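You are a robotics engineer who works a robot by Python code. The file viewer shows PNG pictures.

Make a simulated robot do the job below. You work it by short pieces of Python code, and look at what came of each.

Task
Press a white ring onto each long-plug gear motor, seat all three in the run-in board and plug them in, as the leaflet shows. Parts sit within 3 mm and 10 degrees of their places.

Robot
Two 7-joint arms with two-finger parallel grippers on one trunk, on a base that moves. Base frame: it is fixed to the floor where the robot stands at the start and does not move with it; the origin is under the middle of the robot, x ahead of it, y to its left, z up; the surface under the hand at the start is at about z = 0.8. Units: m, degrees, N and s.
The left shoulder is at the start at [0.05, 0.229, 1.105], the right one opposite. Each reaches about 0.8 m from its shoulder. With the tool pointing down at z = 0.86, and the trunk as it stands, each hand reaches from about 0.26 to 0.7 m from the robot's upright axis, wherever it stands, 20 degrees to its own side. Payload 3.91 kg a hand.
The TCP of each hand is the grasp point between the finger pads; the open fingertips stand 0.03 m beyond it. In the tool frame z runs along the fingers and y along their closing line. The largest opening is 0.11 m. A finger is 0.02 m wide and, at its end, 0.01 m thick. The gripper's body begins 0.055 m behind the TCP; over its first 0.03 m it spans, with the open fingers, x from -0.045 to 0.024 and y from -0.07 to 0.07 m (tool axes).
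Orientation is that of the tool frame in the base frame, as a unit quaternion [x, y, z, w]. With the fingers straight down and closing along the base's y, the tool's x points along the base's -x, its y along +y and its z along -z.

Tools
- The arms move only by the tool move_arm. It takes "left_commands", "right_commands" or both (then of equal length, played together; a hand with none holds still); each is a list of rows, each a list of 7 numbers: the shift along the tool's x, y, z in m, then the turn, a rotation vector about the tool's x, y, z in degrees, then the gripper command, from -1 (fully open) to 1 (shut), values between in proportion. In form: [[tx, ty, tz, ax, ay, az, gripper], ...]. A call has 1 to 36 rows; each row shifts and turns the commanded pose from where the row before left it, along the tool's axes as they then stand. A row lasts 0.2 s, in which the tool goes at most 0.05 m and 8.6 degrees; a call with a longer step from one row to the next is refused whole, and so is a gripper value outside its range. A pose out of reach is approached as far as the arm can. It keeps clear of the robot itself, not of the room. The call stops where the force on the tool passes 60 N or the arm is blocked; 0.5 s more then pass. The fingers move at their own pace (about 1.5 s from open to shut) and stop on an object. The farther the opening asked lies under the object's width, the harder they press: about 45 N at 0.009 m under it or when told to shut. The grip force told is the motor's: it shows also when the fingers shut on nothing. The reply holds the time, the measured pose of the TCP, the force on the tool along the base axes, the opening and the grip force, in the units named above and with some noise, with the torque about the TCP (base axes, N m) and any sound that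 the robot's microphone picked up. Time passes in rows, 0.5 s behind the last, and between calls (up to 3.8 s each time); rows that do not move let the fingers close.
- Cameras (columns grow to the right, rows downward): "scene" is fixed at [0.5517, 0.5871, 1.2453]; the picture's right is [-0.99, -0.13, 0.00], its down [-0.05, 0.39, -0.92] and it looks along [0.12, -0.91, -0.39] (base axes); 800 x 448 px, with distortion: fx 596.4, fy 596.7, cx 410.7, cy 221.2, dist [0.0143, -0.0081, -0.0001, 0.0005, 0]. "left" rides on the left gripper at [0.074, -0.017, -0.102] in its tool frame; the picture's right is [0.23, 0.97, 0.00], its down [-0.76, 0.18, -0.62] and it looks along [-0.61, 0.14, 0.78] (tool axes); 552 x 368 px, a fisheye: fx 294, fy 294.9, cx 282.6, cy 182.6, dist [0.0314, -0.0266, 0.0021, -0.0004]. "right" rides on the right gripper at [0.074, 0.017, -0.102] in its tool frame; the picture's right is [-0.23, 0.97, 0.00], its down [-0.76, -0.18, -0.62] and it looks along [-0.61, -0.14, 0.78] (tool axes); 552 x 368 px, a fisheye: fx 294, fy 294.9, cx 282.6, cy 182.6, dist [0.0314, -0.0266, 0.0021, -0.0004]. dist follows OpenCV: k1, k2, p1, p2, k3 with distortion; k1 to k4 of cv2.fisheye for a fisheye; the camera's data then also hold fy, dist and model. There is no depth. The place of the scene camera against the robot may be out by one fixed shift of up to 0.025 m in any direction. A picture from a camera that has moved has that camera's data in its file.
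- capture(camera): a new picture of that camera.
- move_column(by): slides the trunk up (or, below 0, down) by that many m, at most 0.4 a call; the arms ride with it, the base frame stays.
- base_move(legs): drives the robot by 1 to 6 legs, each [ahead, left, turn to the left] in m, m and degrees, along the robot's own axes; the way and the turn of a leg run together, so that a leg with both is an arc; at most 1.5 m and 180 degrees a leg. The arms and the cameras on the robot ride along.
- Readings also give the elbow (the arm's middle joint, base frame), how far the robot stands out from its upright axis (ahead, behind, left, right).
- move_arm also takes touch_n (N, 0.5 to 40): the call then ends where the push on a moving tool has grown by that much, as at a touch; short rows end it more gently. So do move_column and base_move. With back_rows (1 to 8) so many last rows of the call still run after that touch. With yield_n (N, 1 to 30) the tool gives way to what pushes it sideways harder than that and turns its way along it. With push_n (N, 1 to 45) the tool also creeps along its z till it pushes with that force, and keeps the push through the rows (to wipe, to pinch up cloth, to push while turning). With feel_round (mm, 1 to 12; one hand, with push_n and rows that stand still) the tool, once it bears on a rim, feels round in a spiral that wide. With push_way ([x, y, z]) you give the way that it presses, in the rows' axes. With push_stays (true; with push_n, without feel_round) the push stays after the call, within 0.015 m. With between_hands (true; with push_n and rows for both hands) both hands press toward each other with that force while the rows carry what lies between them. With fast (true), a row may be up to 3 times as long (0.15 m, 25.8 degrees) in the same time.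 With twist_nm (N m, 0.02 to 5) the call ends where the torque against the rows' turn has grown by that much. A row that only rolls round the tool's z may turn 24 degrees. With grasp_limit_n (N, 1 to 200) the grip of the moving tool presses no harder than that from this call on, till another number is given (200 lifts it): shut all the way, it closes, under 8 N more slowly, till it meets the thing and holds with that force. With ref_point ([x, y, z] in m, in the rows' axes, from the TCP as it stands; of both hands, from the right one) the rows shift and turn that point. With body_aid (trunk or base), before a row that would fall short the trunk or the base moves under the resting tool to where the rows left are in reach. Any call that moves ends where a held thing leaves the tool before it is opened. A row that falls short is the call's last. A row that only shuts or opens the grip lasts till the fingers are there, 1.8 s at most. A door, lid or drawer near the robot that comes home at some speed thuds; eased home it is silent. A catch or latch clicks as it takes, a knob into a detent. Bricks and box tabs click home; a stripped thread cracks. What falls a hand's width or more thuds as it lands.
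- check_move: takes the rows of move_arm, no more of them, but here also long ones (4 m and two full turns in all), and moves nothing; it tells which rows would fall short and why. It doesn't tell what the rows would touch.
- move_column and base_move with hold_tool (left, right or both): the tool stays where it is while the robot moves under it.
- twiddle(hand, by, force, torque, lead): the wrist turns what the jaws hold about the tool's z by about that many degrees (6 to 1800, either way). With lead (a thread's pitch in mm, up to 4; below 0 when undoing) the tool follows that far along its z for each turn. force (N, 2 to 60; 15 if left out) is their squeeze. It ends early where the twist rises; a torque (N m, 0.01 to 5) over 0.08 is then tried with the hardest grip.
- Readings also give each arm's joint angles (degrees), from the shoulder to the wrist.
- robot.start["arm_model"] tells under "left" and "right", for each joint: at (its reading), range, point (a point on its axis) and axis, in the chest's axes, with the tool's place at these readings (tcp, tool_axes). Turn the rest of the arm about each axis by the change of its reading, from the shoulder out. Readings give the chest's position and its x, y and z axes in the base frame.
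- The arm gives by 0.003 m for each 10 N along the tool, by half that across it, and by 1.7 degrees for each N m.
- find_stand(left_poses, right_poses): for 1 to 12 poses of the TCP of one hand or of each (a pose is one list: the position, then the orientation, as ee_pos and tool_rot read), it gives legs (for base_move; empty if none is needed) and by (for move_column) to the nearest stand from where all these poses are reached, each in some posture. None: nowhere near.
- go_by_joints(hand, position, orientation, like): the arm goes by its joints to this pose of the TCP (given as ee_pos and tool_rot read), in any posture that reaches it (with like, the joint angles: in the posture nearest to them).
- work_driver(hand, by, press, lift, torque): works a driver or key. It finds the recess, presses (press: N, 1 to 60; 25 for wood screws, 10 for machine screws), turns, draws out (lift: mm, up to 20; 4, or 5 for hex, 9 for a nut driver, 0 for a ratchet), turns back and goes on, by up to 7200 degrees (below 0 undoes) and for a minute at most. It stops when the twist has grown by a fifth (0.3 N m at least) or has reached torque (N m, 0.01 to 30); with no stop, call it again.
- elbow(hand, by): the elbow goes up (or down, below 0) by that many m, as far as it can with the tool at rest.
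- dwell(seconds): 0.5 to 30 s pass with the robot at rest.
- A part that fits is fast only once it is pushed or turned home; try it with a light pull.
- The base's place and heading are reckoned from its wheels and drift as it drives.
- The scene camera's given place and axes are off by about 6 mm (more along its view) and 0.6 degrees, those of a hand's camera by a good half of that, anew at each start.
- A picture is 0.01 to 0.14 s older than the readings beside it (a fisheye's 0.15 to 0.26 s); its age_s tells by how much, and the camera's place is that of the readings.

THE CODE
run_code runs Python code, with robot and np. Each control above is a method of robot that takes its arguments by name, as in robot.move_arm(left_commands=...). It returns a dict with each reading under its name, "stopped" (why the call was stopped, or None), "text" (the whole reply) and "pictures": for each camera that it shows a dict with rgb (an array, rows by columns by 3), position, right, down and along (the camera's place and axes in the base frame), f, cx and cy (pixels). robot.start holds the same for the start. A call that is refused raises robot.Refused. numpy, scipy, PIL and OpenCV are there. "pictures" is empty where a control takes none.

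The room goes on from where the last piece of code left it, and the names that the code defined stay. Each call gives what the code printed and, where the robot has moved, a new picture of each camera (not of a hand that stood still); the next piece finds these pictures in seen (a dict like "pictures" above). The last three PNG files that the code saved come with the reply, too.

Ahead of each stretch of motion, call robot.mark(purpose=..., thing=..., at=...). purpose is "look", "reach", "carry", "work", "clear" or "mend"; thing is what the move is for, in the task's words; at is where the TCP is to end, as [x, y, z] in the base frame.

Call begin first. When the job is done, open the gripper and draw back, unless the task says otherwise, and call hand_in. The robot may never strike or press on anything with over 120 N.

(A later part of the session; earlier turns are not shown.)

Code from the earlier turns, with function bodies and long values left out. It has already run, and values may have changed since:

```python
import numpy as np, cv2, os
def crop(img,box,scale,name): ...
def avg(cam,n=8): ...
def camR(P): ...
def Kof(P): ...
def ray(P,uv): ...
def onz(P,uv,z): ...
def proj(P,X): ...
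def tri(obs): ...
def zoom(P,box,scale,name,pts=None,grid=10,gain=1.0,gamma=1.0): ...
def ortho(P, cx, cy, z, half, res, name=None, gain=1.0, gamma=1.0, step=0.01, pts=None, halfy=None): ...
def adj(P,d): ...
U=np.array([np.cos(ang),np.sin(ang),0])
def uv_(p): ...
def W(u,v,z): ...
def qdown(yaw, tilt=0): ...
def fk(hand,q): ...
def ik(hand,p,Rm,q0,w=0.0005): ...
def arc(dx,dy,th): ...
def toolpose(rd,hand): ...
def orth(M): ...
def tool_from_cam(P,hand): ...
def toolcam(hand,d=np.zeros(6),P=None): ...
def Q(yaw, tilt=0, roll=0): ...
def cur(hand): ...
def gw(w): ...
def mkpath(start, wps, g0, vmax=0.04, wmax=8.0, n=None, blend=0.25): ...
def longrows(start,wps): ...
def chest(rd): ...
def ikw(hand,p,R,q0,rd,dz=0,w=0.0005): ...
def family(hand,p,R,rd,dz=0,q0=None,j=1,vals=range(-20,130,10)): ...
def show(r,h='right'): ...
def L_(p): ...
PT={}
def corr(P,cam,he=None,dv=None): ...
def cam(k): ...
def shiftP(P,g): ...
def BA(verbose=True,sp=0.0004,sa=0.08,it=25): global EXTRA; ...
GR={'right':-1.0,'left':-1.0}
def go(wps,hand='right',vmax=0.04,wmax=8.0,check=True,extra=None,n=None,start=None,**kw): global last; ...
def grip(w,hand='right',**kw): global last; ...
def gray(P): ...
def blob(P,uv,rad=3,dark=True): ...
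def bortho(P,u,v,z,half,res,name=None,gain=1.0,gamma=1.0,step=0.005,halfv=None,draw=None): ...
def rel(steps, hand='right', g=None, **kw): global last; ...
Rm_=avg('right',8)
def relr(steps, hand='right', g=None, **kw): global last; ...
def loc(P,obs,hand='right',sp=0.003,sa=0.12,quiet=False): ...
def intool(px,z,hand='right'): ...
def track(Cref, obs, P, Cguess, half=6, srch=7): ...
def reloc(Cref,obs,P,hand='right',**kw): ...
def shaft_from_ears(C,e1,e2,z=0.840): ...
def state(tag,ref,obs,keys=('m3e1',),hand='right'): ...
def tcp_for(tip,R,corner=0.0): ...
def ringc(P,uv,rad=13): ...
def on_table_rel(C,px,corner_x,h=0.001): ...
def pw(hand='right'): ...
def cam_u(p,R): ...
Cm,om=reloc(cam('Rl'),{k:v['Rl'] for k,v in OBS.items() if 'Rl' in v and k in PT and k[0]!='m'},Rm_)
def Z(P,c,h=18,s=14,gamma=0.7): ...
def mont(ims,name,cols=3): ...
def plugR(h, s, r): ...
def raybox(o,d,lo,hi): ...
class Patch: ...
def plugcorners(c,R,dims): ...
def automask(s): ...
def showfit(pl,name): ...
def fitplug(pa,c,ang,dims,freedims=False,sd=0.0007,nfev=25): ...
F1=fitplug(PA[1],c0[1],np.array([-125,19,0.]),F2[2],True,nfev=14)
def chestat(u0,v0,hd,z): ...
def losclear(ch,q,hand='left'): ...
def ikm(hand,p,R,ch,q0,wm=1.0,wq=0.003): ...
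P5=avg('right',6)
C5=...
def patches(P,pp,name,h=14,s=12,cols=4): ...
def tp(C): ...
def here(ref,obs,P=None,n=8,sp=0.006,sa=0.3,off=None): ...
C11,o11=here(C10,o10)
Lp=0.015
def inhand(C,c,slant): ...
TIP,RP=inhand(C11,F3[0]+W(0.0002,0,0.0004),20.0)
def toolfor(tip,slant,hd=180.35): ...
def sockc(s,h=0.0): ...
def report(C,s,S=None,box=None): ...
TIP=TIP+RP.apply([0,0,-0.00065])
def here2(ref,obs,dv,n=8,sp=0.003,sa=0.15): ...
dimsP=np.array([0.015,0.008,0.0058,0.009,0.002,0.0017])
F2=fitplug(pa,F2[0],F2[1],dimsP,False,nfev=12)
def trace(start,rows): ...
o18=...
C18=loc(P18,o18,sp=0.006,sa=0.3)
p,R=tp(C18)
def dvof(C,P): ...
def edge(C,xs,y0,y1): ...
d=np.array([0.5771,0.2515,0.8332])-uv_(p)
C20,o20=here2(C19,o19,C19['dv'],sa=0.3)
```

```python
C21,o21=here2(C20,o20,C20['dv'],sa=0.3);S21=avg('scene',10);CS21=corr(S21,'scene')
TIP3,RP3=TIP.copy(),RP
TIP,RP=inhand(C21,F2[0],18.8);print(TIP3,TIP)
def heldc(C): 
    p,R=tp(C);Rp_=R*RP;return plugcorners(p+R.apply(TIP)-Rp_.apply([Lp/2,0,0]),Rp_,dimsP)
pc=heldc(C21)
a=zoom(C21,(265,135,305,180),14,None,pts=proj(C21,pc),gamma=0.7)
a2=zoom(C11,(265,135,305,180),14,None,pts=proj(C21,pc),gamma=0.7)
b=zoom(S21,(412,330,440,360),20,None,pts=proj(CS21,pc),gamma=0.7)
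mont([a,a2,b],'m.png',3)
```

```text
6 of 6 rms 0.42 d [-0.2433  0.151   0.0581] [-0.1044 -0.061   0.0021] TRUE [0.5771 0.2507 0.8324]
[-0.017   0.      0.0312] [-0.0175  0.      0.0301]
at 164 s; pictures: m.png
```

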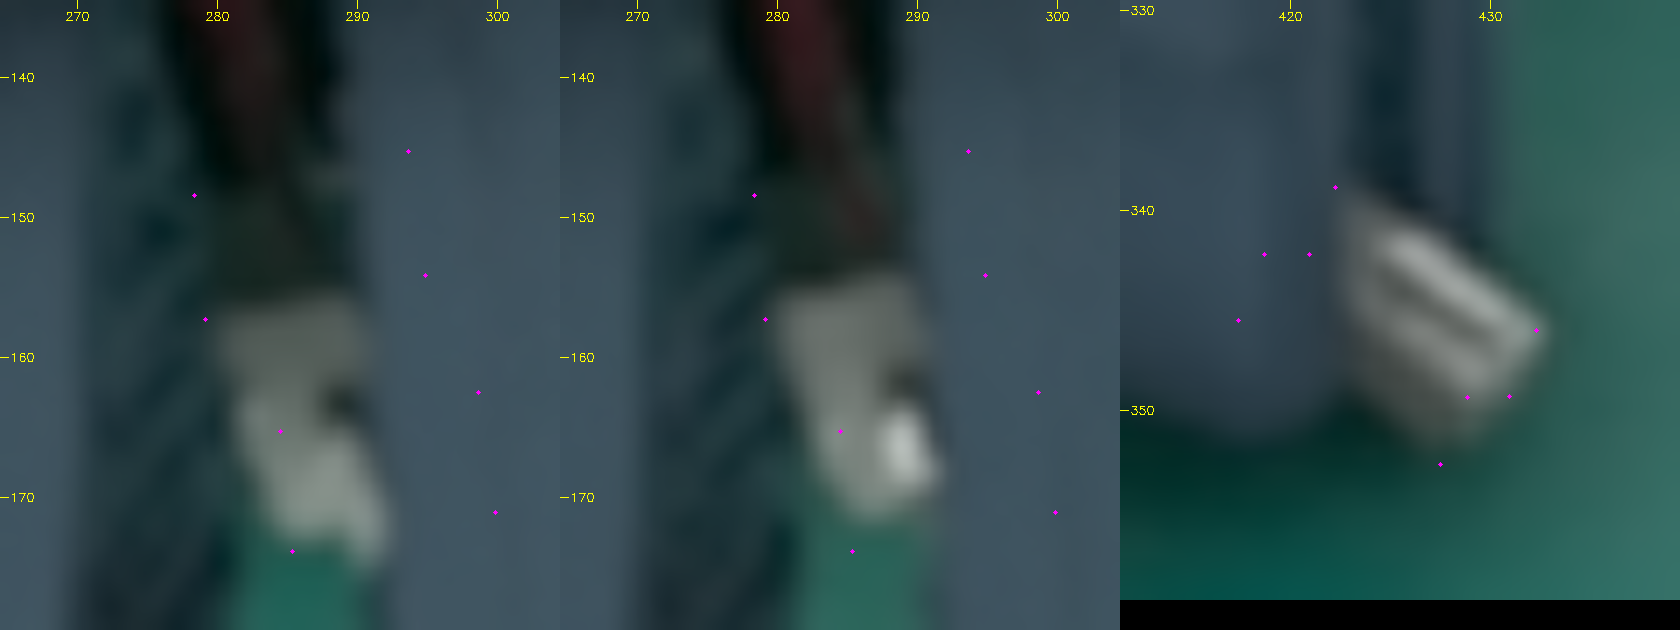

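```python
s2=W(0.6227,0.2349,0.818);BI=W(-0.0007,0,0)
p,R=tp(C21);g=GR['right']
wps=[(p+W(-0.0015,0,0.022),R,g),toolfor(W(0.592,0.243,0.833),55)+(g,),toolfor(s2+BI+[0,0,0.005],90)+(g,)]
robot.mark(purpose='carry',thing='plug of motor 2',at=L_(toolfor(s2+[0,0,-0.006],90)[0]))
r=go(wps,start=(p,R),vmax=0.015,wmax=6.5)
```

```text
{'stopped': None, 'right_ee_pos': [0.6403, -0.0356, 0.8507], 'right_force': [0.1, -0.2, -0.7], 'right_moment': [-0.02, 0.0, 0.02], 'right_gripper_width': 0.007, 'right_grip_force': 33.8, 'right_joint angles': [60.4, 23.3, -115.5, 100.5, -19.0, -85.0, -63.0]}
[] [("right joints allow a turn about the tool's z of", [290.0, -140.0])]
rows 15 at [0.598  0.2343 0.8495] err mm [-1.0352 -0.477   0.3613] deg [ 0.1648  0.696  -0.1193]
at 167 s; pictures: scene, right
```

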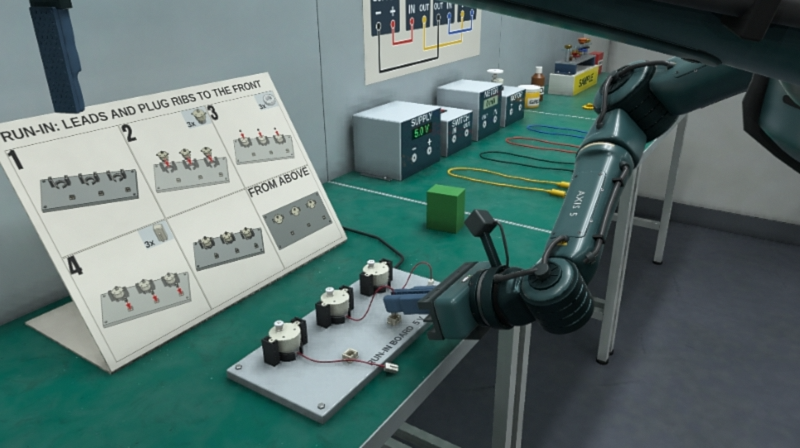

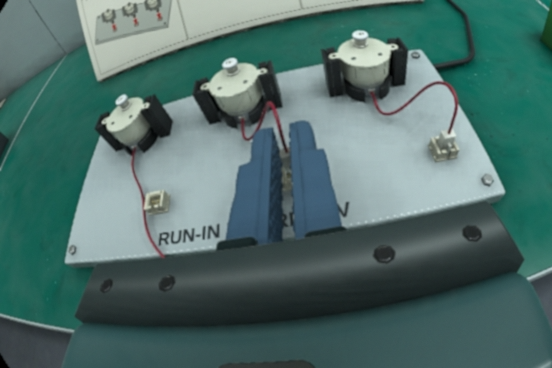

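```python
P22=avg('right',8);S22=avg('scene',10)
G=corr(P22,'right',None,np.r_[W(0.0017,-0.0007,-0.001),0.3,-0.3,0])
ks=['screw_rr','corner_rr','screw_fl','corner_fl','s1c','screw_rl','corner_rl','m2e2','m2sh','m3e1','m3e2','m3sh','m1e1','m1e2','m1sh','screw_fr']
pp=proj(G,[PT[k] for k in ks]);print(dict(zip(ks,np.round(pp,1).tolist())));patches(P22,pp,'m.png',15,11)
```

```text
{'screw_rr': [415.0, 54.1], 'corner_rr': [421.0, 48.7], 'screw_fl': [71.1, 250.0], 'corner_fl': [63.4, 263.5], 's1c': [153.0, 200.3], 'screw_rl': [106.0, 129.6], 'corner_rl': [102.9, 126.2], 'm2e2': [260.7, 70.1], 'm2sh': [227.7, 61.3], 'm3e1': [332.2, 54.7], 'm3e2': [392.5, 46.1], 'm3sh': [358.8, 33.5], 'm1e1': [103.3, 120.4], 'm1e2': [143.8, 105.2], 'm1sh': [119.3, 98.9], 'screw_fr': [487.5, 178.6]}
at 167 s; pictures: m.png
```

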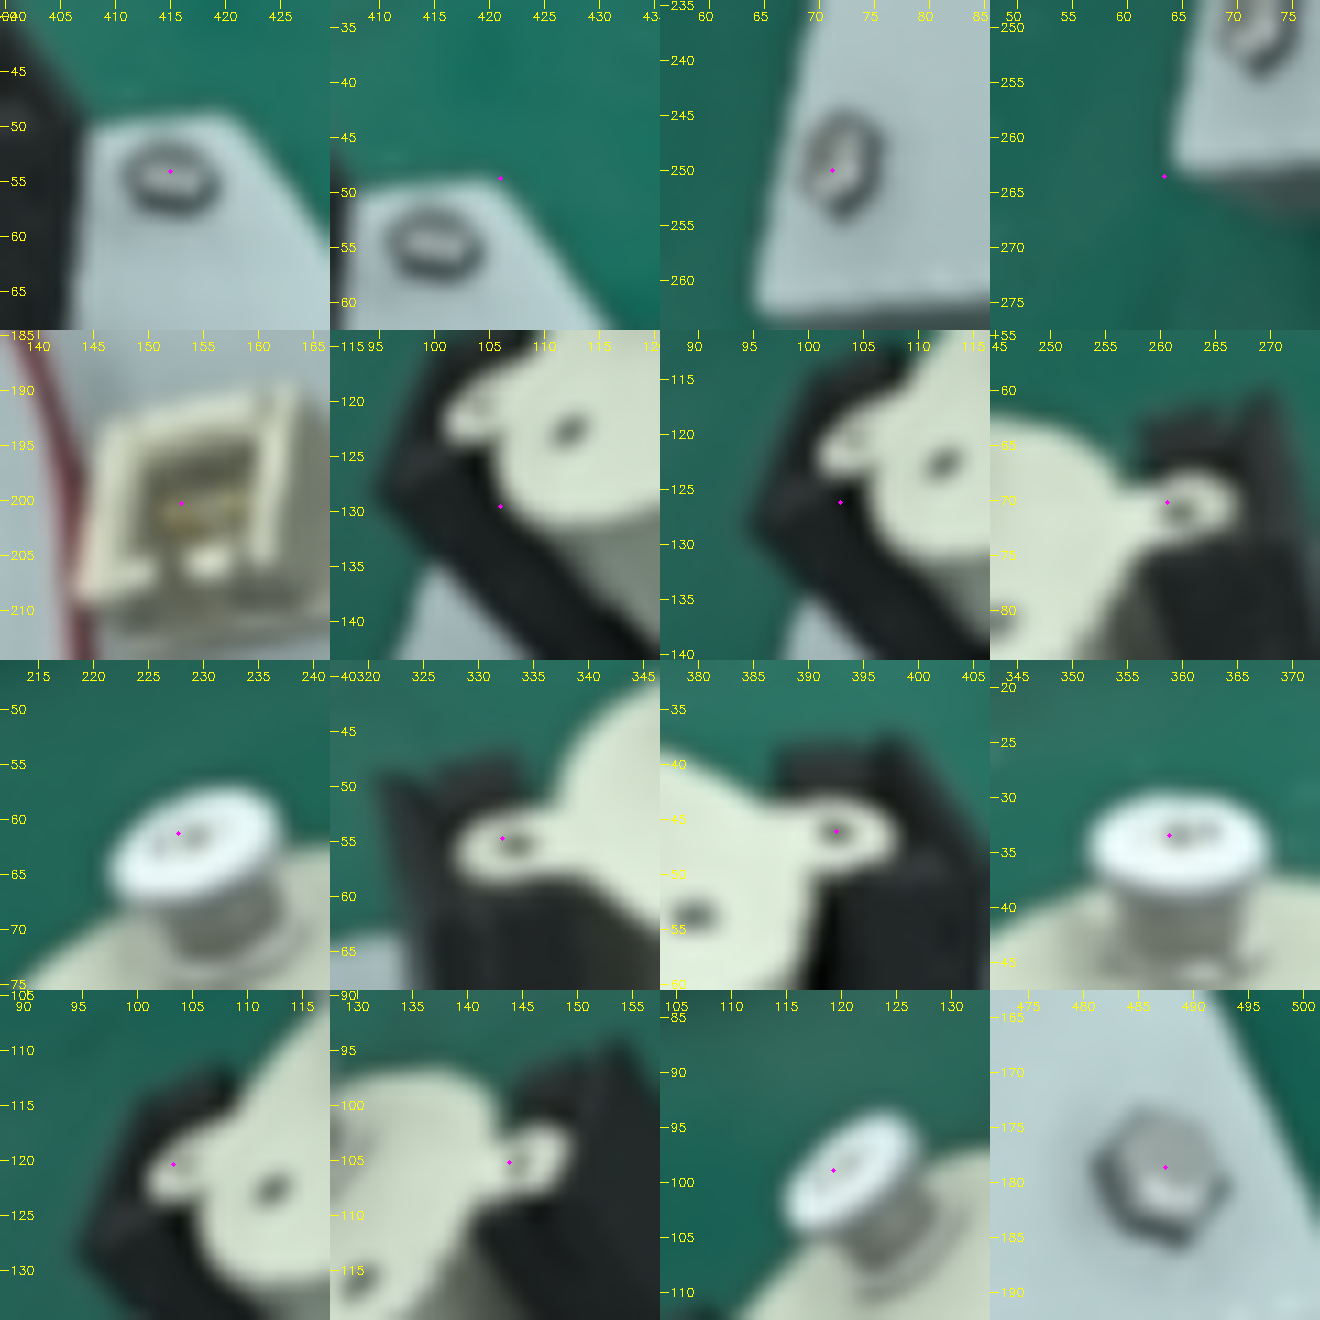

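```python
o22={'screw_rr':(415.1,54.2),'corner_rr':(421.0,48.3),'screw_fl':(71.8,249.0),'corner_fl':(63.9,263.7),'s1c':(153.5,199.4),'m2e2':(261.9,71.0),'m2sh':(229.2,61.7),'m3e1':(333.5,55.3),'m3e2':(392.4,46.2),'m3sh':(359.7,33.4),'m1e1':(104.2,120.3),'m1e2':(144.7,105.3),'m1sh':(120.6,98.5),'screw_fr':(487.3,178.0)}
C22=loc(P22,o22,sp=0.006,sa=0.3);C22['dv']=dvof(C22,P22)
e=report(C22,s2,S22)
```

```text
dv mm [ 1.0551  0.0137 -0.5308] [ 0.1638 -0.3551 -0.0856] rms 0.40 {'corner_rr': (np.float64(0.1), np.float64(0.8)), 'screw_fl': (np.float64(0.1), np.float64(0.7)), 's1c': (np.float64(0.7), np.float64(0.4)), 'm2e2': (np.float64(-0.2), np.float64(-0.9))}
tip-socket mm [-0.8845 -0.4729  4.652 ] rot err [ 0.1567  0.4475 -0.2034]
at 167 s; pictures: m.png
```

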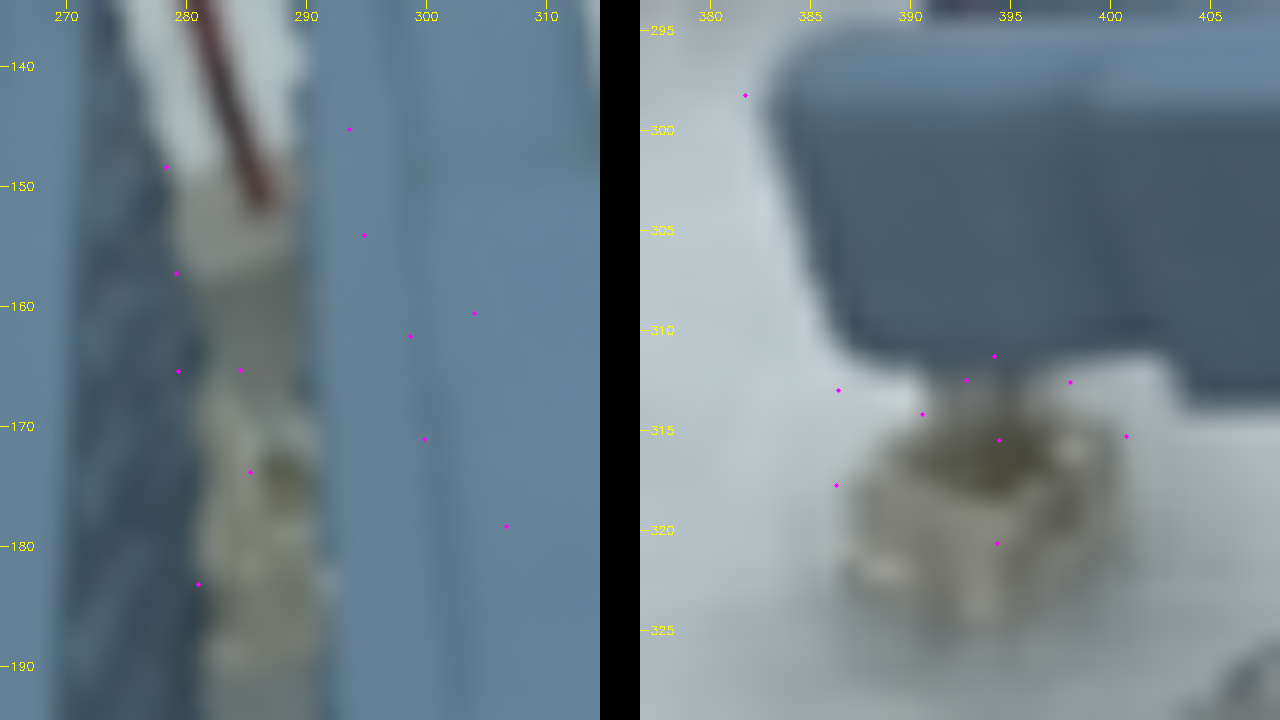

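```python
robot.mark(purpose='work',thing='plug of motor 2',at=L_(toolfor(s2+[0,0,-0.006],90)[0]))
r=relr([(0.0001,0.0004,-0.0025),(0,0,-0.0025),(0,0,-0.002)])
for _ in range(2): robot.capture(camera='right')
C23,o23=here2(C22,o22,C22['dv'],sa=0.3);e=report(C23,s2)
if e[2]<-0.0008 and r['right_force'][2]<3:
    r=relr([(0,0,0)]*7,push_n=6,push_way=pw('right'))
    for _ in range(2): robot.capture(camera='right')
    C23,o23=here2(C23,o23,C23['dv'],sa=0.3);e=report(C23,s2,avg('scene',6))
```

```text
{'stopped': None, 'right_ee_pos': [0.6421, -0.034, 0.8428], 'right_force': [-1.9, -0.5, -0.5], 'right_moment': [-0.03, 0.03, 0.0], 'right_gripper_width': 0.007, 'right_grip_force': 34.1, 'right_joint angles': [59.5, 22.6, -115.7, 98.9, -19.5, -84.5, -62.4]}
[] [("right joints allow a turn about the tool's z of", [290.0, -130.0])]
at [0.5968 0.2368 0.8423] moved mm [-1.1258  2.4807 -7.2181] deg [-0.122   0.0655  0.0596]
14 of 14 rms 0.39 d [ 1.4587 -1.2999  0.7031] [ 0.0246 -0.1494 -0.0401] TRUE [0.5993 0.2355 0.8424]
tip-socket mm [-0.524   0.6984 -1.8392] rot err [ 0.1193  0.3875 -0.1844]
{'stopped': None, 'right_ee_pos': [0.6412, -0.0347, 0.8411], 'right_force': [-5.0, -1.3, 7.9], 'right_moment': [-0.01, -0.05, -0.1], 'right_gripper_width': 0.007, 'right_grip_force': 33.3, 'right_joint angles': [59.1, 22.5, -115.7, 98.4, -20.0, -84.5, -62.1]}
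['heard: snap'] [('left_mean force', [0.08, 0.33, 0.09]), ('right_mean force', [-2.68, -1.58, 4.8]), ("right joints allow a turn about the tool's z of", [290.0, -130.0]), ('heard', 'snap')]
at [0.5979 0.2358 0.8402] moved mm [ 1.048  -0.9907 -2.1077] deg [ 0.1358 -0.3616 -0.2286]
14 of 14 rms 0.38 d [-1.519   0.5115 -1.2881] [-0.05    0.1488  0.1554] TRUE [0.5989 0.235  0.8391]
tip-socket mm [-0.882   0.2025 -5.1365] rot err [ 0.1487  0.1409 -0.2586]
at 170 s; pictures: scene, right, m.png
```

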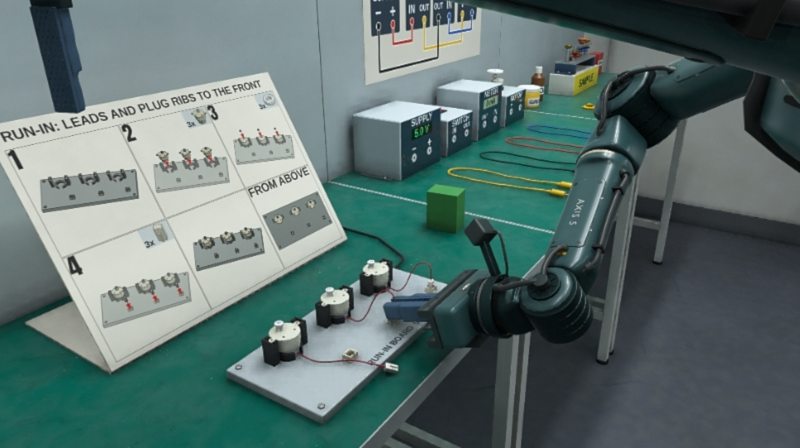

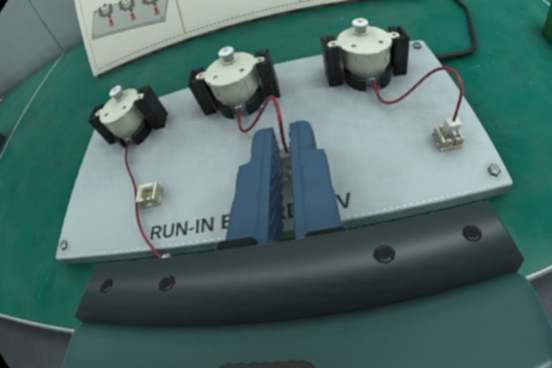

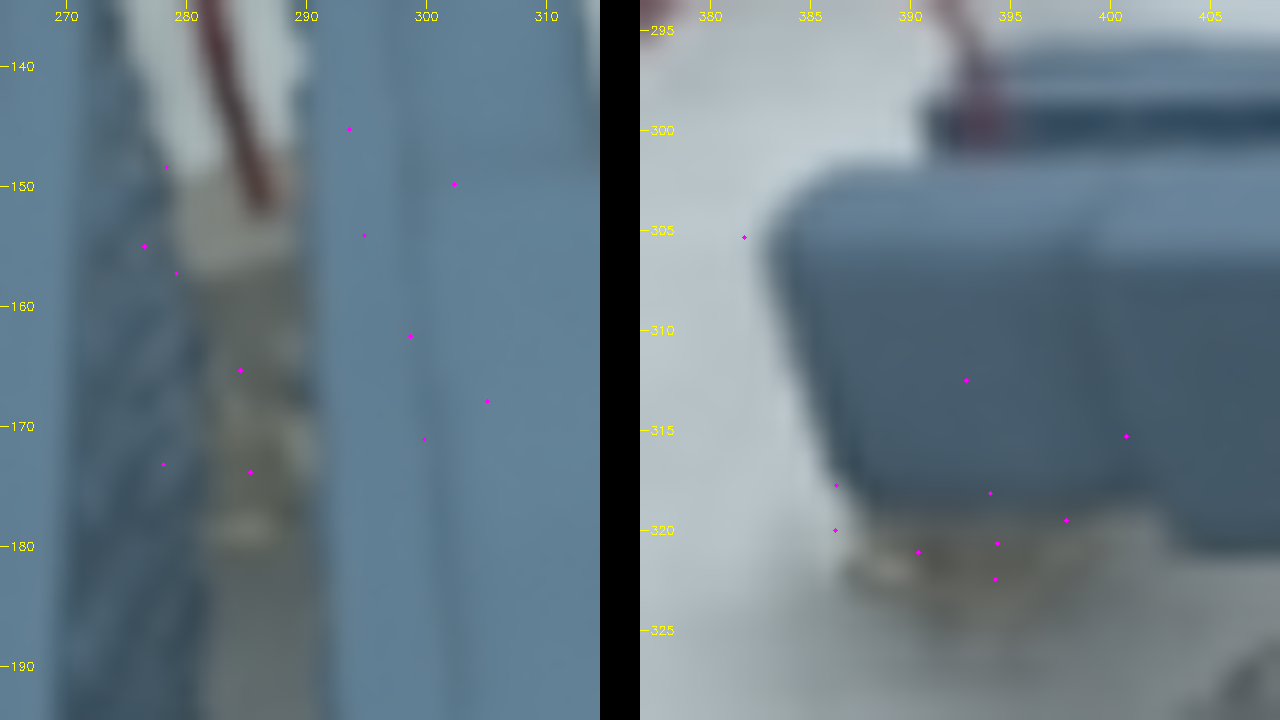

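```python
r=relr([(-0.0002,-0.00012,0.001)]*5+[(0,0,0)]*3)
C24,o24=here2(C23,o23,C23['dv'],sa=0.3);e=report(C24,s2);print(uv_(np.array(r['right_mean force'])))
```

```text
{'stopped': None, 'right_ee_pos': [0.6424, -0.0348, 0.8418], 'right_force': [0.9, -1.1, -0.7], 'right_moment': [-0.02, 0.01, -0.03], 'right_gripper_width': 0.007, 'right_grip_force': 34.1, 'right_joint angles': [59.3, 22.8, -115.5, 99.0, -20.0, -84.6, -62.3]}
['heard: pop'] [('left_mean force', [-0.32, -0.21, 0.08]), ('right_mean force', [-0.06, -0.76, 0.39]), ("right joints allow a turn about the tool's z of", [290.0, -130.0]), ('heard', 'pop')]
at [0.5962 0.2354 0.8416] moved mm [-1.6781 -0.4209  1.4276] deg [0.1098 0.0842 0.2186]
14 of 14 rms 0.43 d [1.6107 0.7853 0.8033] [ 0.0441 -0.2008 -0.1715] TRUE [0.5988 0.2354 0.8413]
tip-socket mm [-0.9126  0.6925 -2.8726] rot err [ 0.3818  0.0607 -0.21  ]
[ 0.2634 -0.7154  0.39  ]
at 172 s; pictures: scene
```

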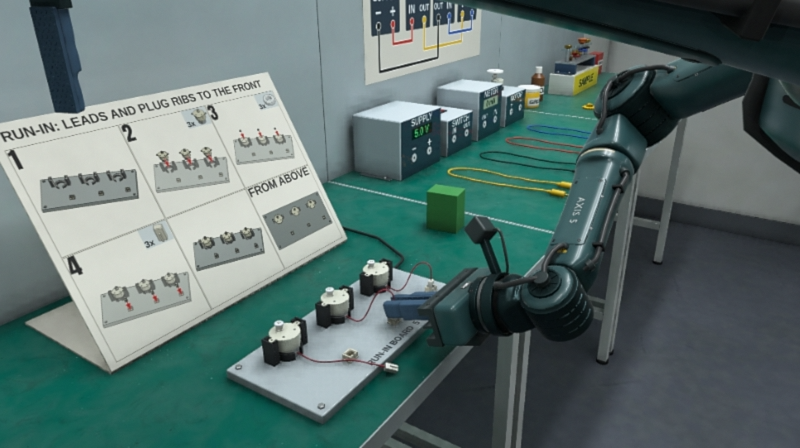

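```python
robot.mark(purpose='work',thing='plug of motor 2',at=L_(toolfor(s2+[0,0,-0.006],90)[0]))
r=relr([(0,-0.0002,0.003),(0,-0.0002,0.0025)])
for _ in range(2): robot.capture(camera='right')
C25,o25=here2(C24,o24,C24['dv'],sa=0.3);e=report(C25,s2)
if abs(e[0]+0.0009)<0.0008 and abs(e[1]-0.0002)<0.0008:
    r=relr([(0,0,0)]*10,push_n=9,push_way=pw('right'))
    for _ in range(2): robot.capture(camera='right')
    C25,o25=here2(C25,o25,C25['dv'],sa=0.3);e=report(C25,s2,avg('scene',6))
```

```text
{'stopped': None, 'right_ee_pos': [0.6418, -0.0359, 0.8474], 'right_force': [0.8, 0.2, -0.4], 'right_moment': [-0.01, -0.01, 0.0], 'right_gripper_width': 0.007, 'right_grip_force': 33.4, 'right_joint angles': [59.7, 23.2, -115.3, 100.0, -19.7, -84.8, -62.7]}
[] [("right joints allow a turn about the tool's z of", [290.0, -130.0])]
at [0.5965 0.235  0.8476] moved mm [ 0.3209 -0.3434  5.9859] deg [0.1316 0.0437 0.0834]
14 of 14 rms 0.45 d [ 0.0296 -0.6461 -2.2077] [-0.078  -0.0678 -0.0153] TRUE [0.5992 0.2344 0.8451]
tip-socket mm [-0.539  -0.2289  0.9266] rot err [ 0.4704  0.0099 -0.1408]
{'stopped': None, 'right_ee_pos': [0.6408, -0.036, 0.8405], 'right_force': [-1.4, -0.4, 9.2], 'right_moment': [-0.09, -0.12, -0.05], 'right_gripper_width': 0.007, 'right_grip_force': 33.7, 'right_joint angles': [58.7, 22.5, -115.5, 98.1, -20.9, -84.6, -61.8]}
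['heard: snap'] [('left_mean force', [-0.23, 0.09, -0.04]), ('right_mean force', [-1.15, -0.89, 6.19]), ("right joints allow a turn about the tool's z of", [290.0, -130.0]), ('heard', 'snap')]
at [0.5974 0.2361 0.8398] moved mm [ 0.9003  1.0627 -7.7903] deg [-0.1648 -0.7606 -0.2134]
14 of 14 rms 0.45 d [-1.0572 -0.6088  1.2116] [0.2389 0.1019 0.1143] TRUE [0.599  0.2348 0.8385]
tip-socket mm [-0.4381  0.1871 -5.4232] rot err [ 0.4806 -0.5573 -0.2433]
at 175 s; pictures: scene, m.png
```

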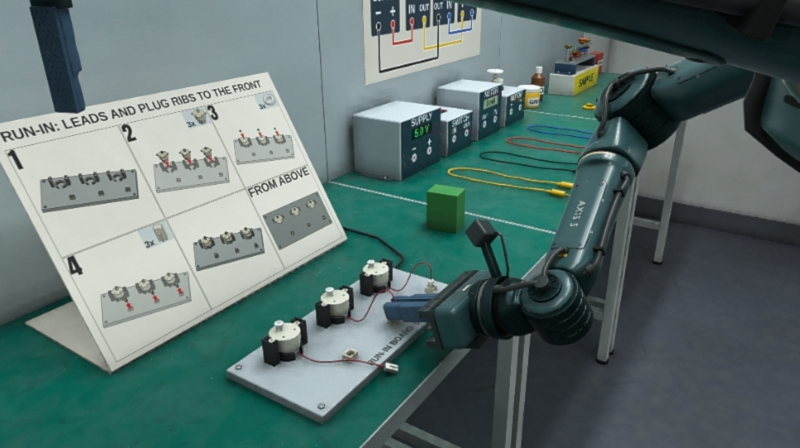

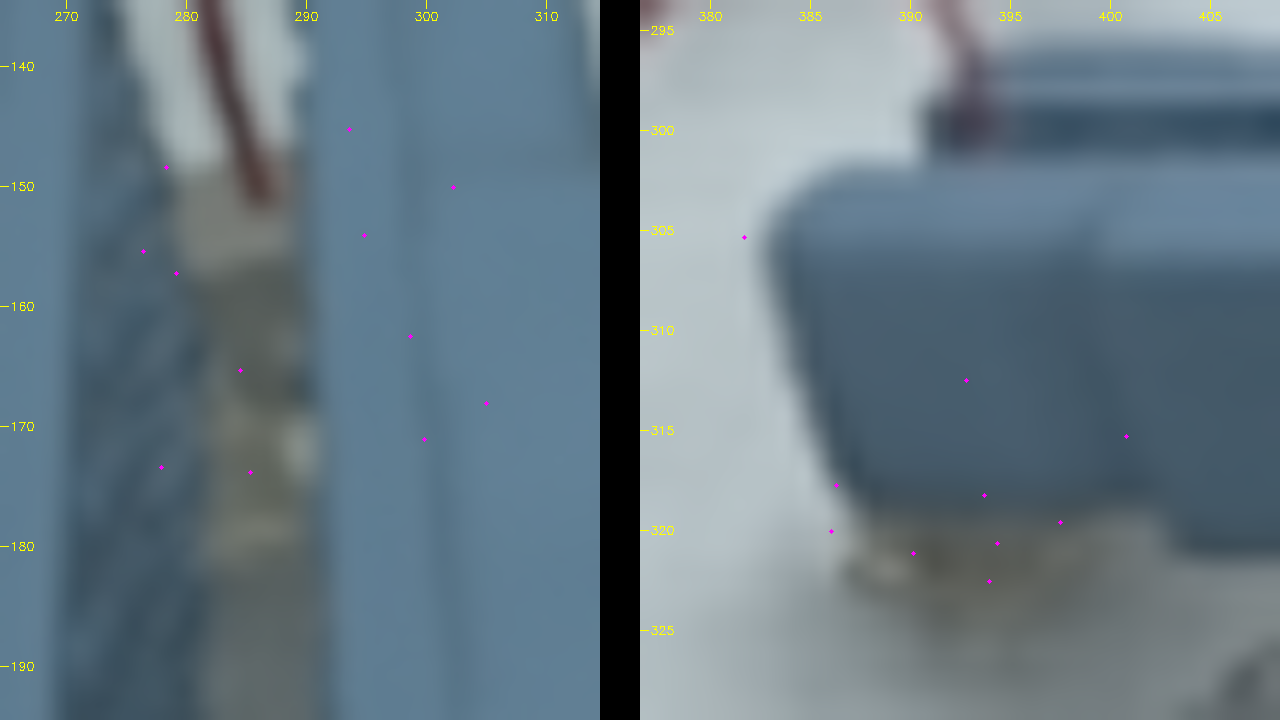

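```python
def lightpull(first,target=-2.0,k=2.3):
    r=relr([(0,0,first/3)]*3+[(0,0,0)]*3);f=uv_(np.array(r['right_mean force']));print('F',f,r.get('heard'))
    if f[2]>target+0.8 and not r.get('heard'):
        d=(f[2]-target)/k/1000;lat=f[:2]/5000
        r=relr([(lat[0]/2,lat[1]/2,d/2)]*2+[(0,0,0)]*3);f=uv_(np.array(r['right_mean force']));print('F',f,r.get('heard'))
    return f
f=lightpull(0.0035)
C26,o26=here2(C25,o25,C25['dv'],sa=0.3);e=report(C26,s2)
```

```text
{'stopped': None, 'right_ee_pos': [0.6409, -0.036, 0.8407], 'right_force': [0.6, -0.8, 1.8], 'right_moment': [-0.05, -0.13, -0.06], 'right_gripper_width': 0.007, 'right_grip_force': 33.5, 'right_joint angles': [58.8, 22.7, -115.4, 98.3, -20.6, -84.5, -62.0]}
[] [('left_mean force', [0.11, 0.1, -0.29]), ('right_mean force', [-0.08, -1.33, 2.96]), ("right joints allow a turn about the tool's z of", [290.0, -130.0])]
at [0.5978 0.2356 0.8395] moved mm [ 0.3397 -0.5063 -0.3158] deg [0.1073 0.4325 0.078 ]
F [ 0.4836 -1.2415  2.96  ] None
{'stopped': None, 'right_ee_pos': [0.6409, -0.0362, 0.8408], 'right_force': [1.9, 0.2, -3.6], 'right_moment': [0.01, -0.02, 0.0], 'right_gripper_width': 0.007, 'right_grip_force': 33.9, 'right_joint angles': [58.9, 22.9, -115.4, 98.6, -20.4, -84.3, -62.2]}
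[] [('left_mean force', [-0.34, -0.28, -0.17]), ('right_mean force', [3.16, -0.26, -2.18]), ("right joints allow a turn about the tool's z of", [290.0, -130.0])]
at [0.5975 0.2345 0.8388] moved mm [-0.2808 -1.0855 -0.7181] deg [0.0478 0.3448 0.074 ]
F [ 2.9791  1.0855 -2.18  ] None
14 of 14 rms 0.46 d [0.1532 1.3772 1.3294] [-0.1838 -0.1024  0.0466] TRUE [0.5992 0.2346 0.8388]
tip-socket mm [-0.5024  0.0687 -5.3722] rot err [ 0.5103  0.0496 -0.0412]
at 177 s; pictures: scene
```

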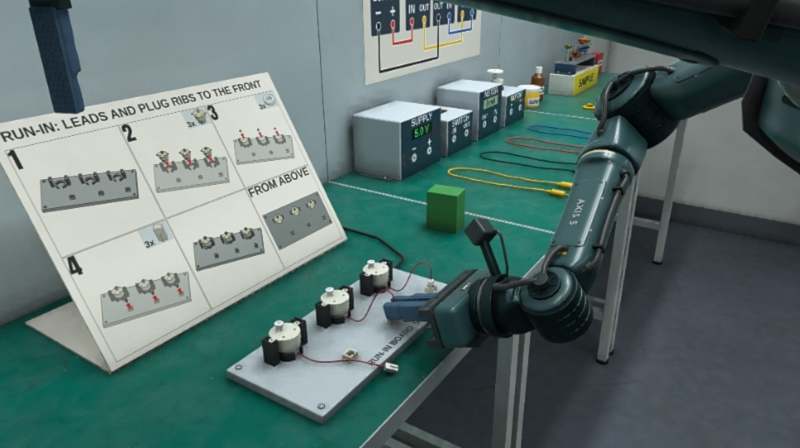

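```python
robot.mark(purpose='clear',thing='plug of motor 2',at=L_(W(0.577,0.235,0.852)))
r=relr([(0.0005,0.0002,-0.001),(0,0,0),(0,0,0),(0,0,0)],g=[1.0,gw(0.017),gw(0.017),gw(0.017)])
C27,o27=here2(C26,o26,C26['dv'],sa=0.3);S27=avg('scene',10);CS27=corr(S27,'scene')
def mask2(s):
    im=s.img;red=(im[...,0]-im[...,1]>8);red=cv2.dilate(red.astype(np.uint8),np.ones((3,3)))>0
    d=s.d;o=s.o
    def uat(z): return ((o+d*((z-o[2])/d[:,2])[:,None])@U).reshape(s.n,s.ss,s.n,s.ss).mean((1,3))
    return ~(red|(uat(0.811)>0.5865)|(uat(0.8)>0.590))
pa=[Patch(S27,CS27,proj(CS27,F1[0]),13,mask=mask2),Patch(C21,C21,proj(C21,F1[0]),20,mask=mask2),Patch(C18,C18,proj(C18,F1[0]),19,mask=mask2),Patch(P5,C5,proj(C5,F1[0]),13,mask=mask2),Patch(Rm_,Cm,proj(Cm,F1[0]),17,mask=mask2)]
F1=fitplug(pa,F1[0],F1[1],dimsP,False,nfev=14)
showfit([(s,F1[0],plugR(*F1[1]),F1[2],F1[3][i]) for i,s in enumerate(pa)],'f.png')
print([uv_(x) for x in plugcorners(F1[0],plugR(*F1[1]),dimsP)])
zoom(C18,(30,10,230,180),6,'z.png',gamma=0.8)
```

```text
{'stopped': None, 'right_ee_pos': [0.6427, -0.0344, 0.8399], 'right_force': [0.5, -0.4, 0.4], 'right_moment': [0.03, 0.02, -0.01], 'right_gripper_width': 0.0167, 'right_grip_force': 0.0, 'right_joint angles': [58.9, 22.7, -115.3, 98.4, -20.3, -84.1, -62.2]}
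[] [('left_mean force', [-0.08, -0.5, 0.08]), ('right_mean force', [-0.23, 0.17, 0.28]), ("right joints allow a turn about the tool's z of", [290.0, -130.0])]
at [0.5982 0.2362 0.8404] moved mm [0.741  1.7445 1.6327] deg [ 0.0378 -0.0966  0.0676]
14 of 14 rms 0.53 d [-0.0481 -1.2366 -1.98  ] [0.0449 0.0574 0.001 ] TRUE [0.5999 0.2351 0.8384]
c [0.5769 0.3093 0.8056] ang [-137.0439   21.3511   10.4059] dims [15.   8.   5.8  9.   2.   1.7] low 0.7995253190364674 cost 2984 dp [[0.2, 0.4, -0.3], [-0.1, -0.4, -0.0], [0.2, -0.5, 0.4], [-0.1, 0.2, -0.4], [-0.1, 0.2, 0.3]]
[array([0.5806, 0.3174, 0.805 ]), array([0.5784, 0.3168, 0.8103]), array([0.5856, 0.3113, 0.8063]), array([0.5834, 0.3107, 0.8116]), array([0.5704, 0.3079, 0.7995]), array([0.5681, 0.3072, 0.8048]), array([0.5754, 0.3018, 0.8009]), array([0.5731, 0.3011, 0.8062])]
at 178 s; pictures: scene, right, f.png, z.png
```

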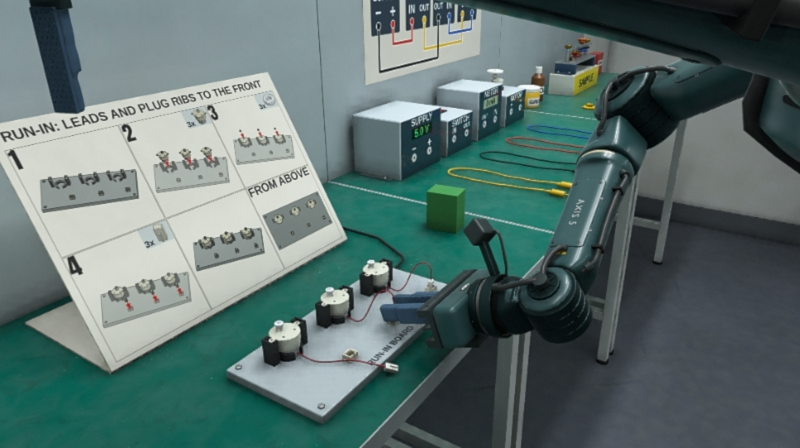

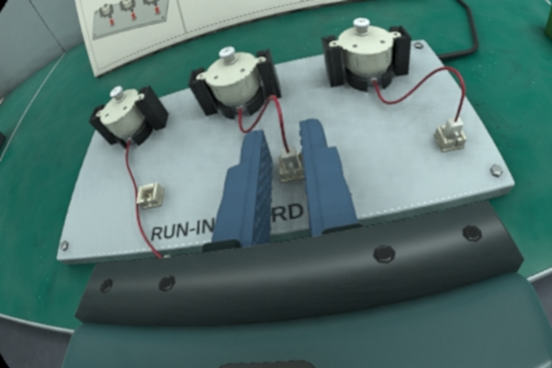

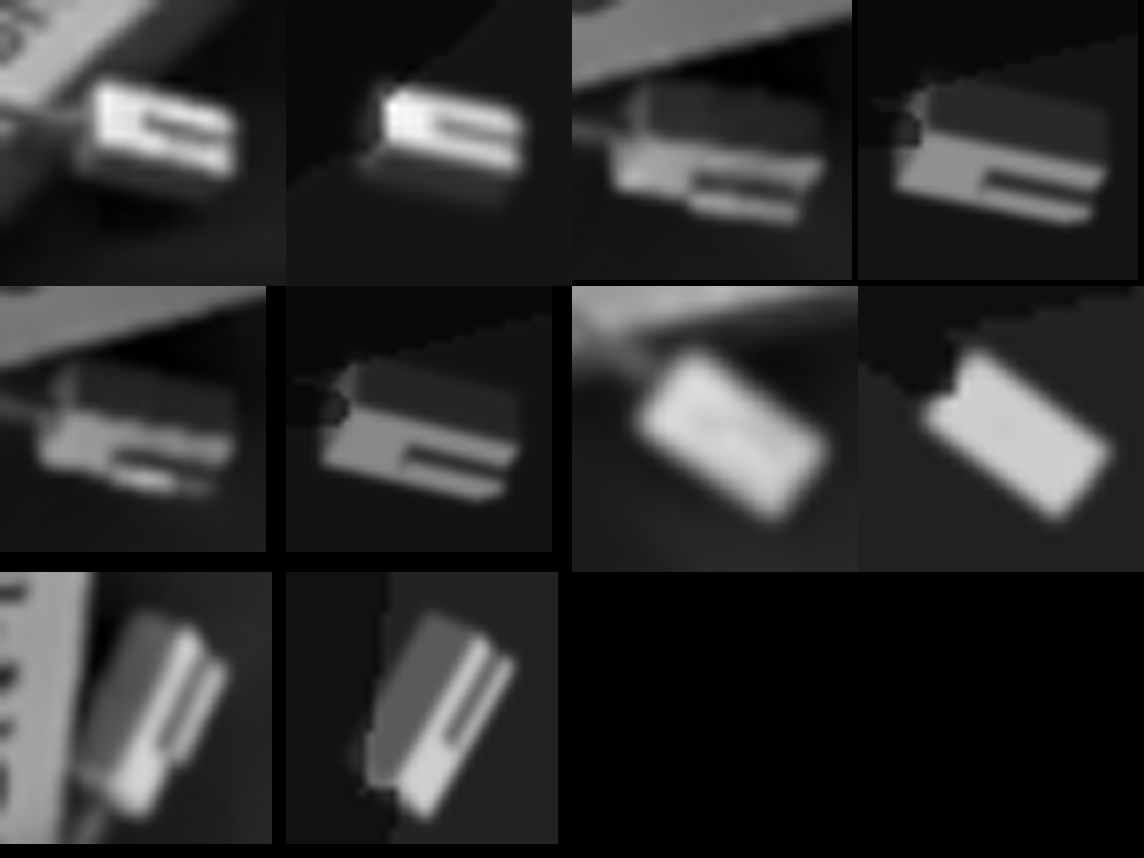

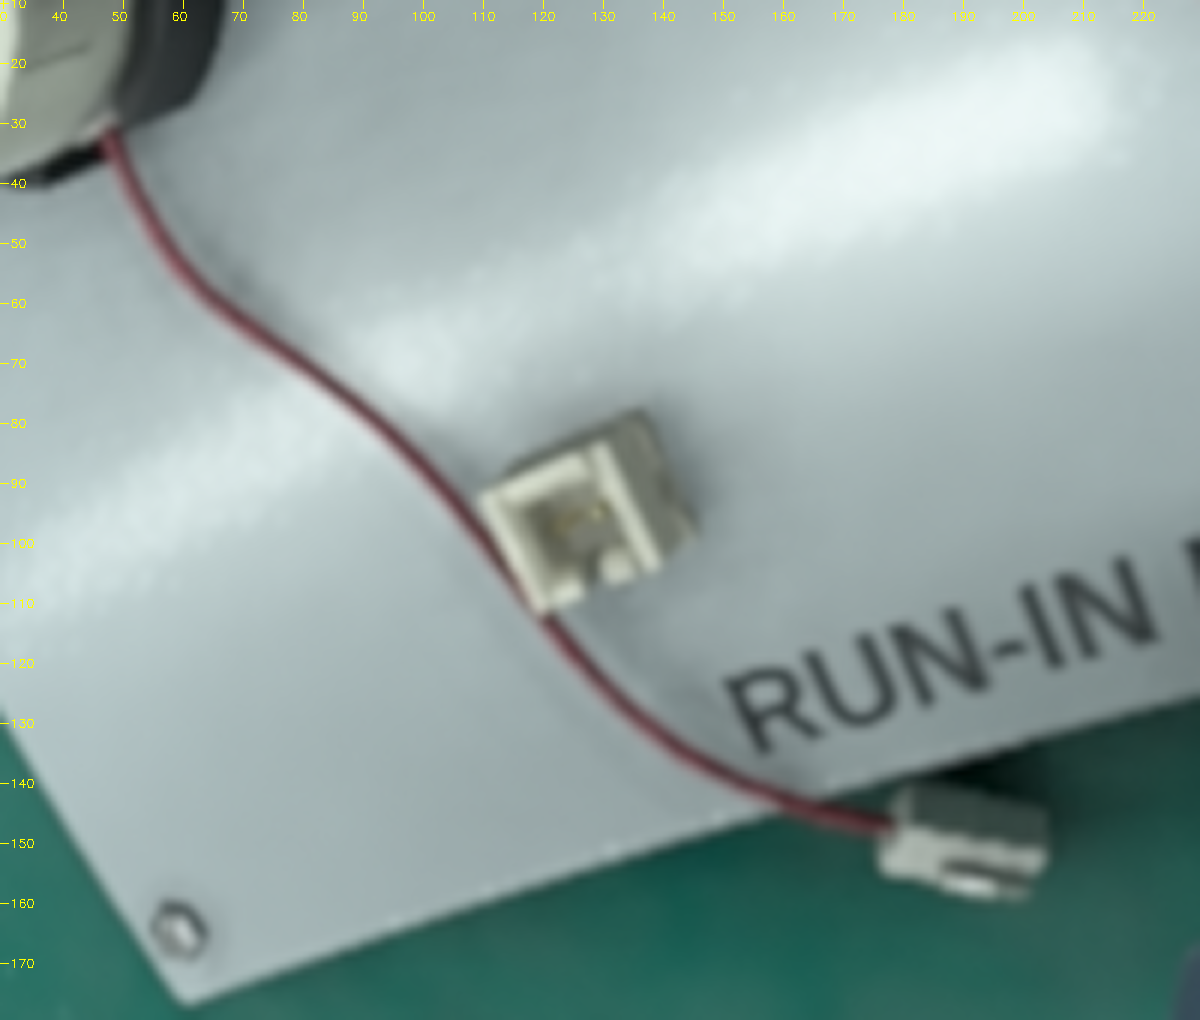

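```python
p,R=tp(C27);g=gw(0.017);g2=gw(0.027)
wps=[(p+W(-0.022,0,0.014),R,g),(W(0.572,0.29,0.868),Q(-180,-22),g2),(W(0.5755,0.3115,0.862),Q(-180),g2),(W(0.5755,0.3115,0.849),Q(-180),g2)]
robot.mark(purpose='reach',thing='plug of motor 1',at=L_(W(0.5755,0.3115,0.8335)))
r=go(wps,start=(p,R),vmax=0.018,wmax=7)
```

```text
{'stopped': None, 'right_ee_pos': [0.6521, 0.0448, 0.8508], 'right_force': [-0.6, -0.5, 0.1], 'right_moment': [-0.02, -0.02, 0.03], 'right_gripper_width': 0.0257, 'right_grip_force': 0.1, 'right_joint angles': [66.7, 10.6, -89.2, 77.7, 68.4, -82.4, -110.1]}
[] [("right joints allow a turn about the tool's z of", [320.0, -60.0])]
rows 15 at [0.574  0.3123 0.8509] err mm [-1.4583  0.7643  1.879 ] deg [-0.2636  0.5602 -0.1477]
at 182 s; pictures: scene, right
```

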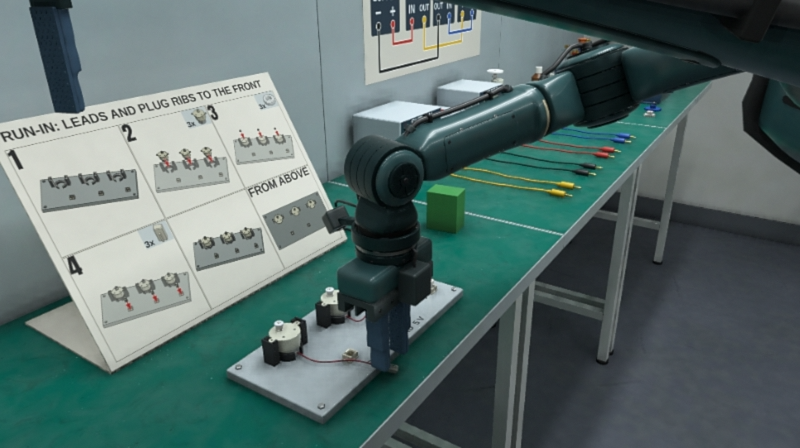

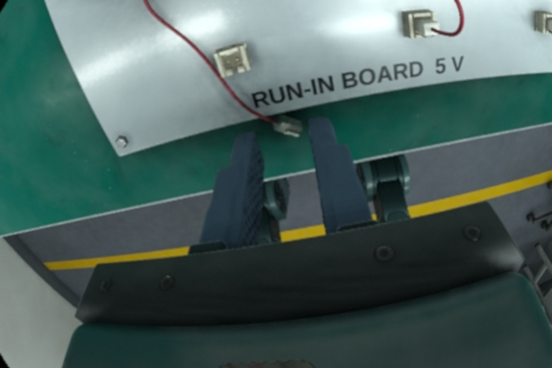

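```python
P28=avg('right',8);dv0=np.r_[W(0.0025,-0.001,-0.0005),0.1,-0.2,0];G=corr(P28,'right',None,dv0)
ks=['screw_fl','screw_fr','corner_fl','corner_fr','s1c']
pp=proj(G,[PT[k] for k in ks]);print(pp);patches(P28,[x for x in pp if x[0]<545],'m.png',21,10,3)
zoom(P28,(220,80,360,200),8,'z.png',gamma=0.8)
```

```text
[[121.6598 142.7083]
 [559.7758  59.9132]
 [118.6649 157.6431]
 [564.4549  72.1138]
 [232.4386  62.1251]]
at 182 s; pictures: m.png, z.png
```

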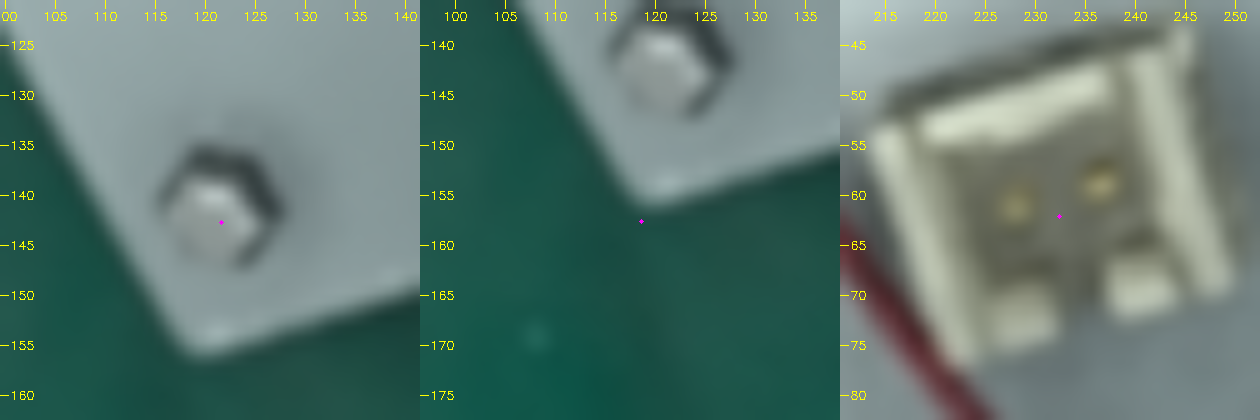

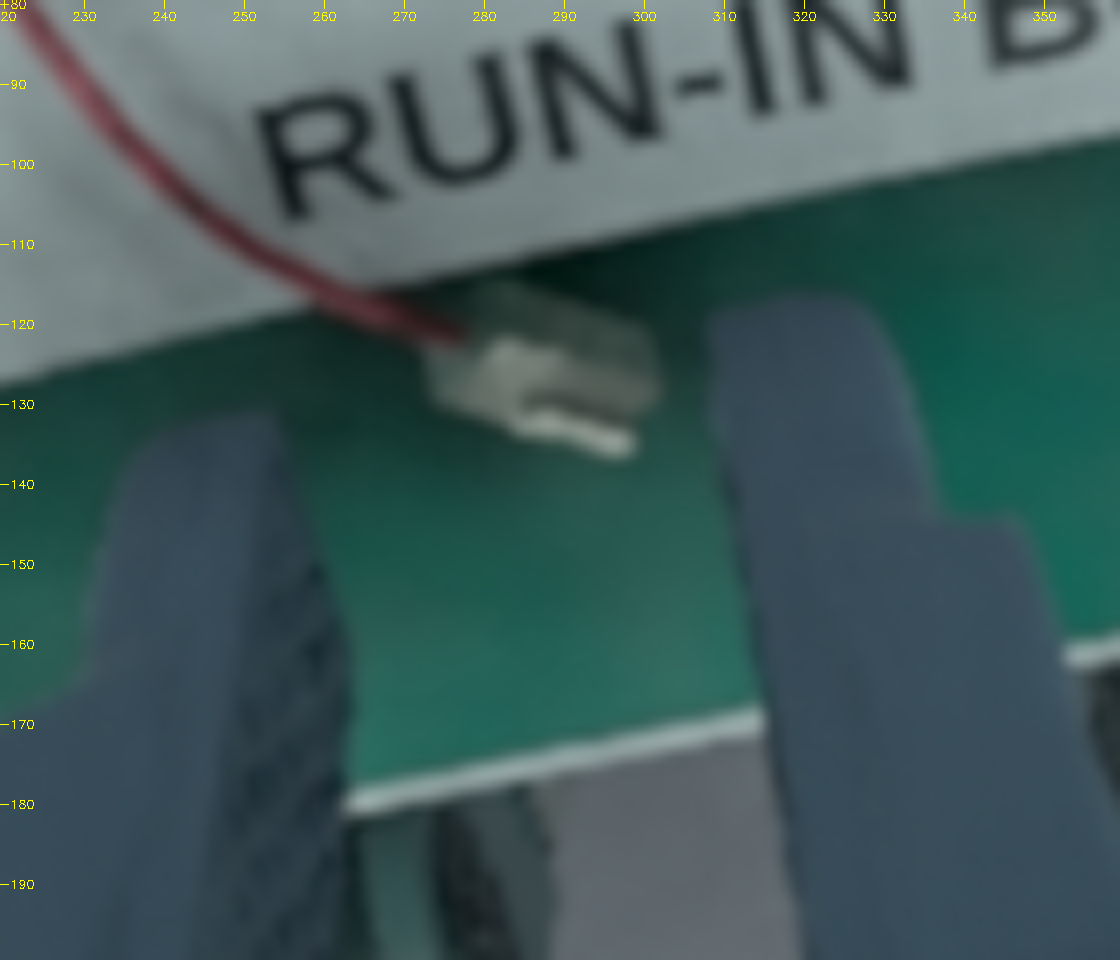

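```python
ot={}
for i,x in enumerate([(158,127),(171,121),(185,117),(205,111),(217,107),(236,104),(253,101),(305,89),(335,82),(357,79)]):
    PT['t%d'%i]=onz(C18,x,0.8105);ot['t%d'%i]=x
o28={'screw_fl':(120.7,142.7),'corner_fl':(118.2,157.2),'s1c':(232.0,61.3)}
G=loc(P28,o28,sp=0.003,sa=0.2)
o28.update(track(C18,ot,P28,G,srch=5));print(o28.keys())
C28=loc(P28,o28,sp=0.004,sa=0.25);C28['dv']=dvof(C28,P28);p,R=tp(C28);print(uv_(p),uv_(np.degrees((R*Q(-180).inv()).as_rotvec())))
print(edge(C28,(225,240,300,315,335),100,132))
print('lead at edge',uv_(onz(C28,(259,116.5),0.8118)), proj(C28,plugcorners(F1[0],plugR(*F1[1]),dimsP)))
```

```text
dv mm [ 2.0824 -0.9088 -0.6518] [ 0.0253  0.0121 -0.024 ] rms 0.20 {}
dict_keys(['screw_fl', 'corner_fl', 's1c', 't0', 't1', 't2', 't3', 't4', 't5', 't6', 't7', 't8', 't9'])
dv mm [ 2.2057 -0.9307 -0.3518] [-0.0625  0.0277  0.0653] rms 0.17 {}
[0.5762 0.3113 0.8505] [-0.5424  0.3972 -0.0827]
[[0.5874 0.3411]
 [0.5875 0.3326]
 [0.5876 0.3001]
 [0.5878 0.2922]
 [0.5877 0.2816]]
lead at edge [0.5887 0.3217 0.8118] [[271.0547 122.3276]
 [273.1108 130.1143]
 [279.7714 112.9613]
 [282.08   120.7335]
 [291.5221 129.8613]
 [293.8827 137.4227]
 [300.295  121.2354]
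 [302.9018 128.7994]]
at 182 s; pictures: none, as the robot has not moved
```

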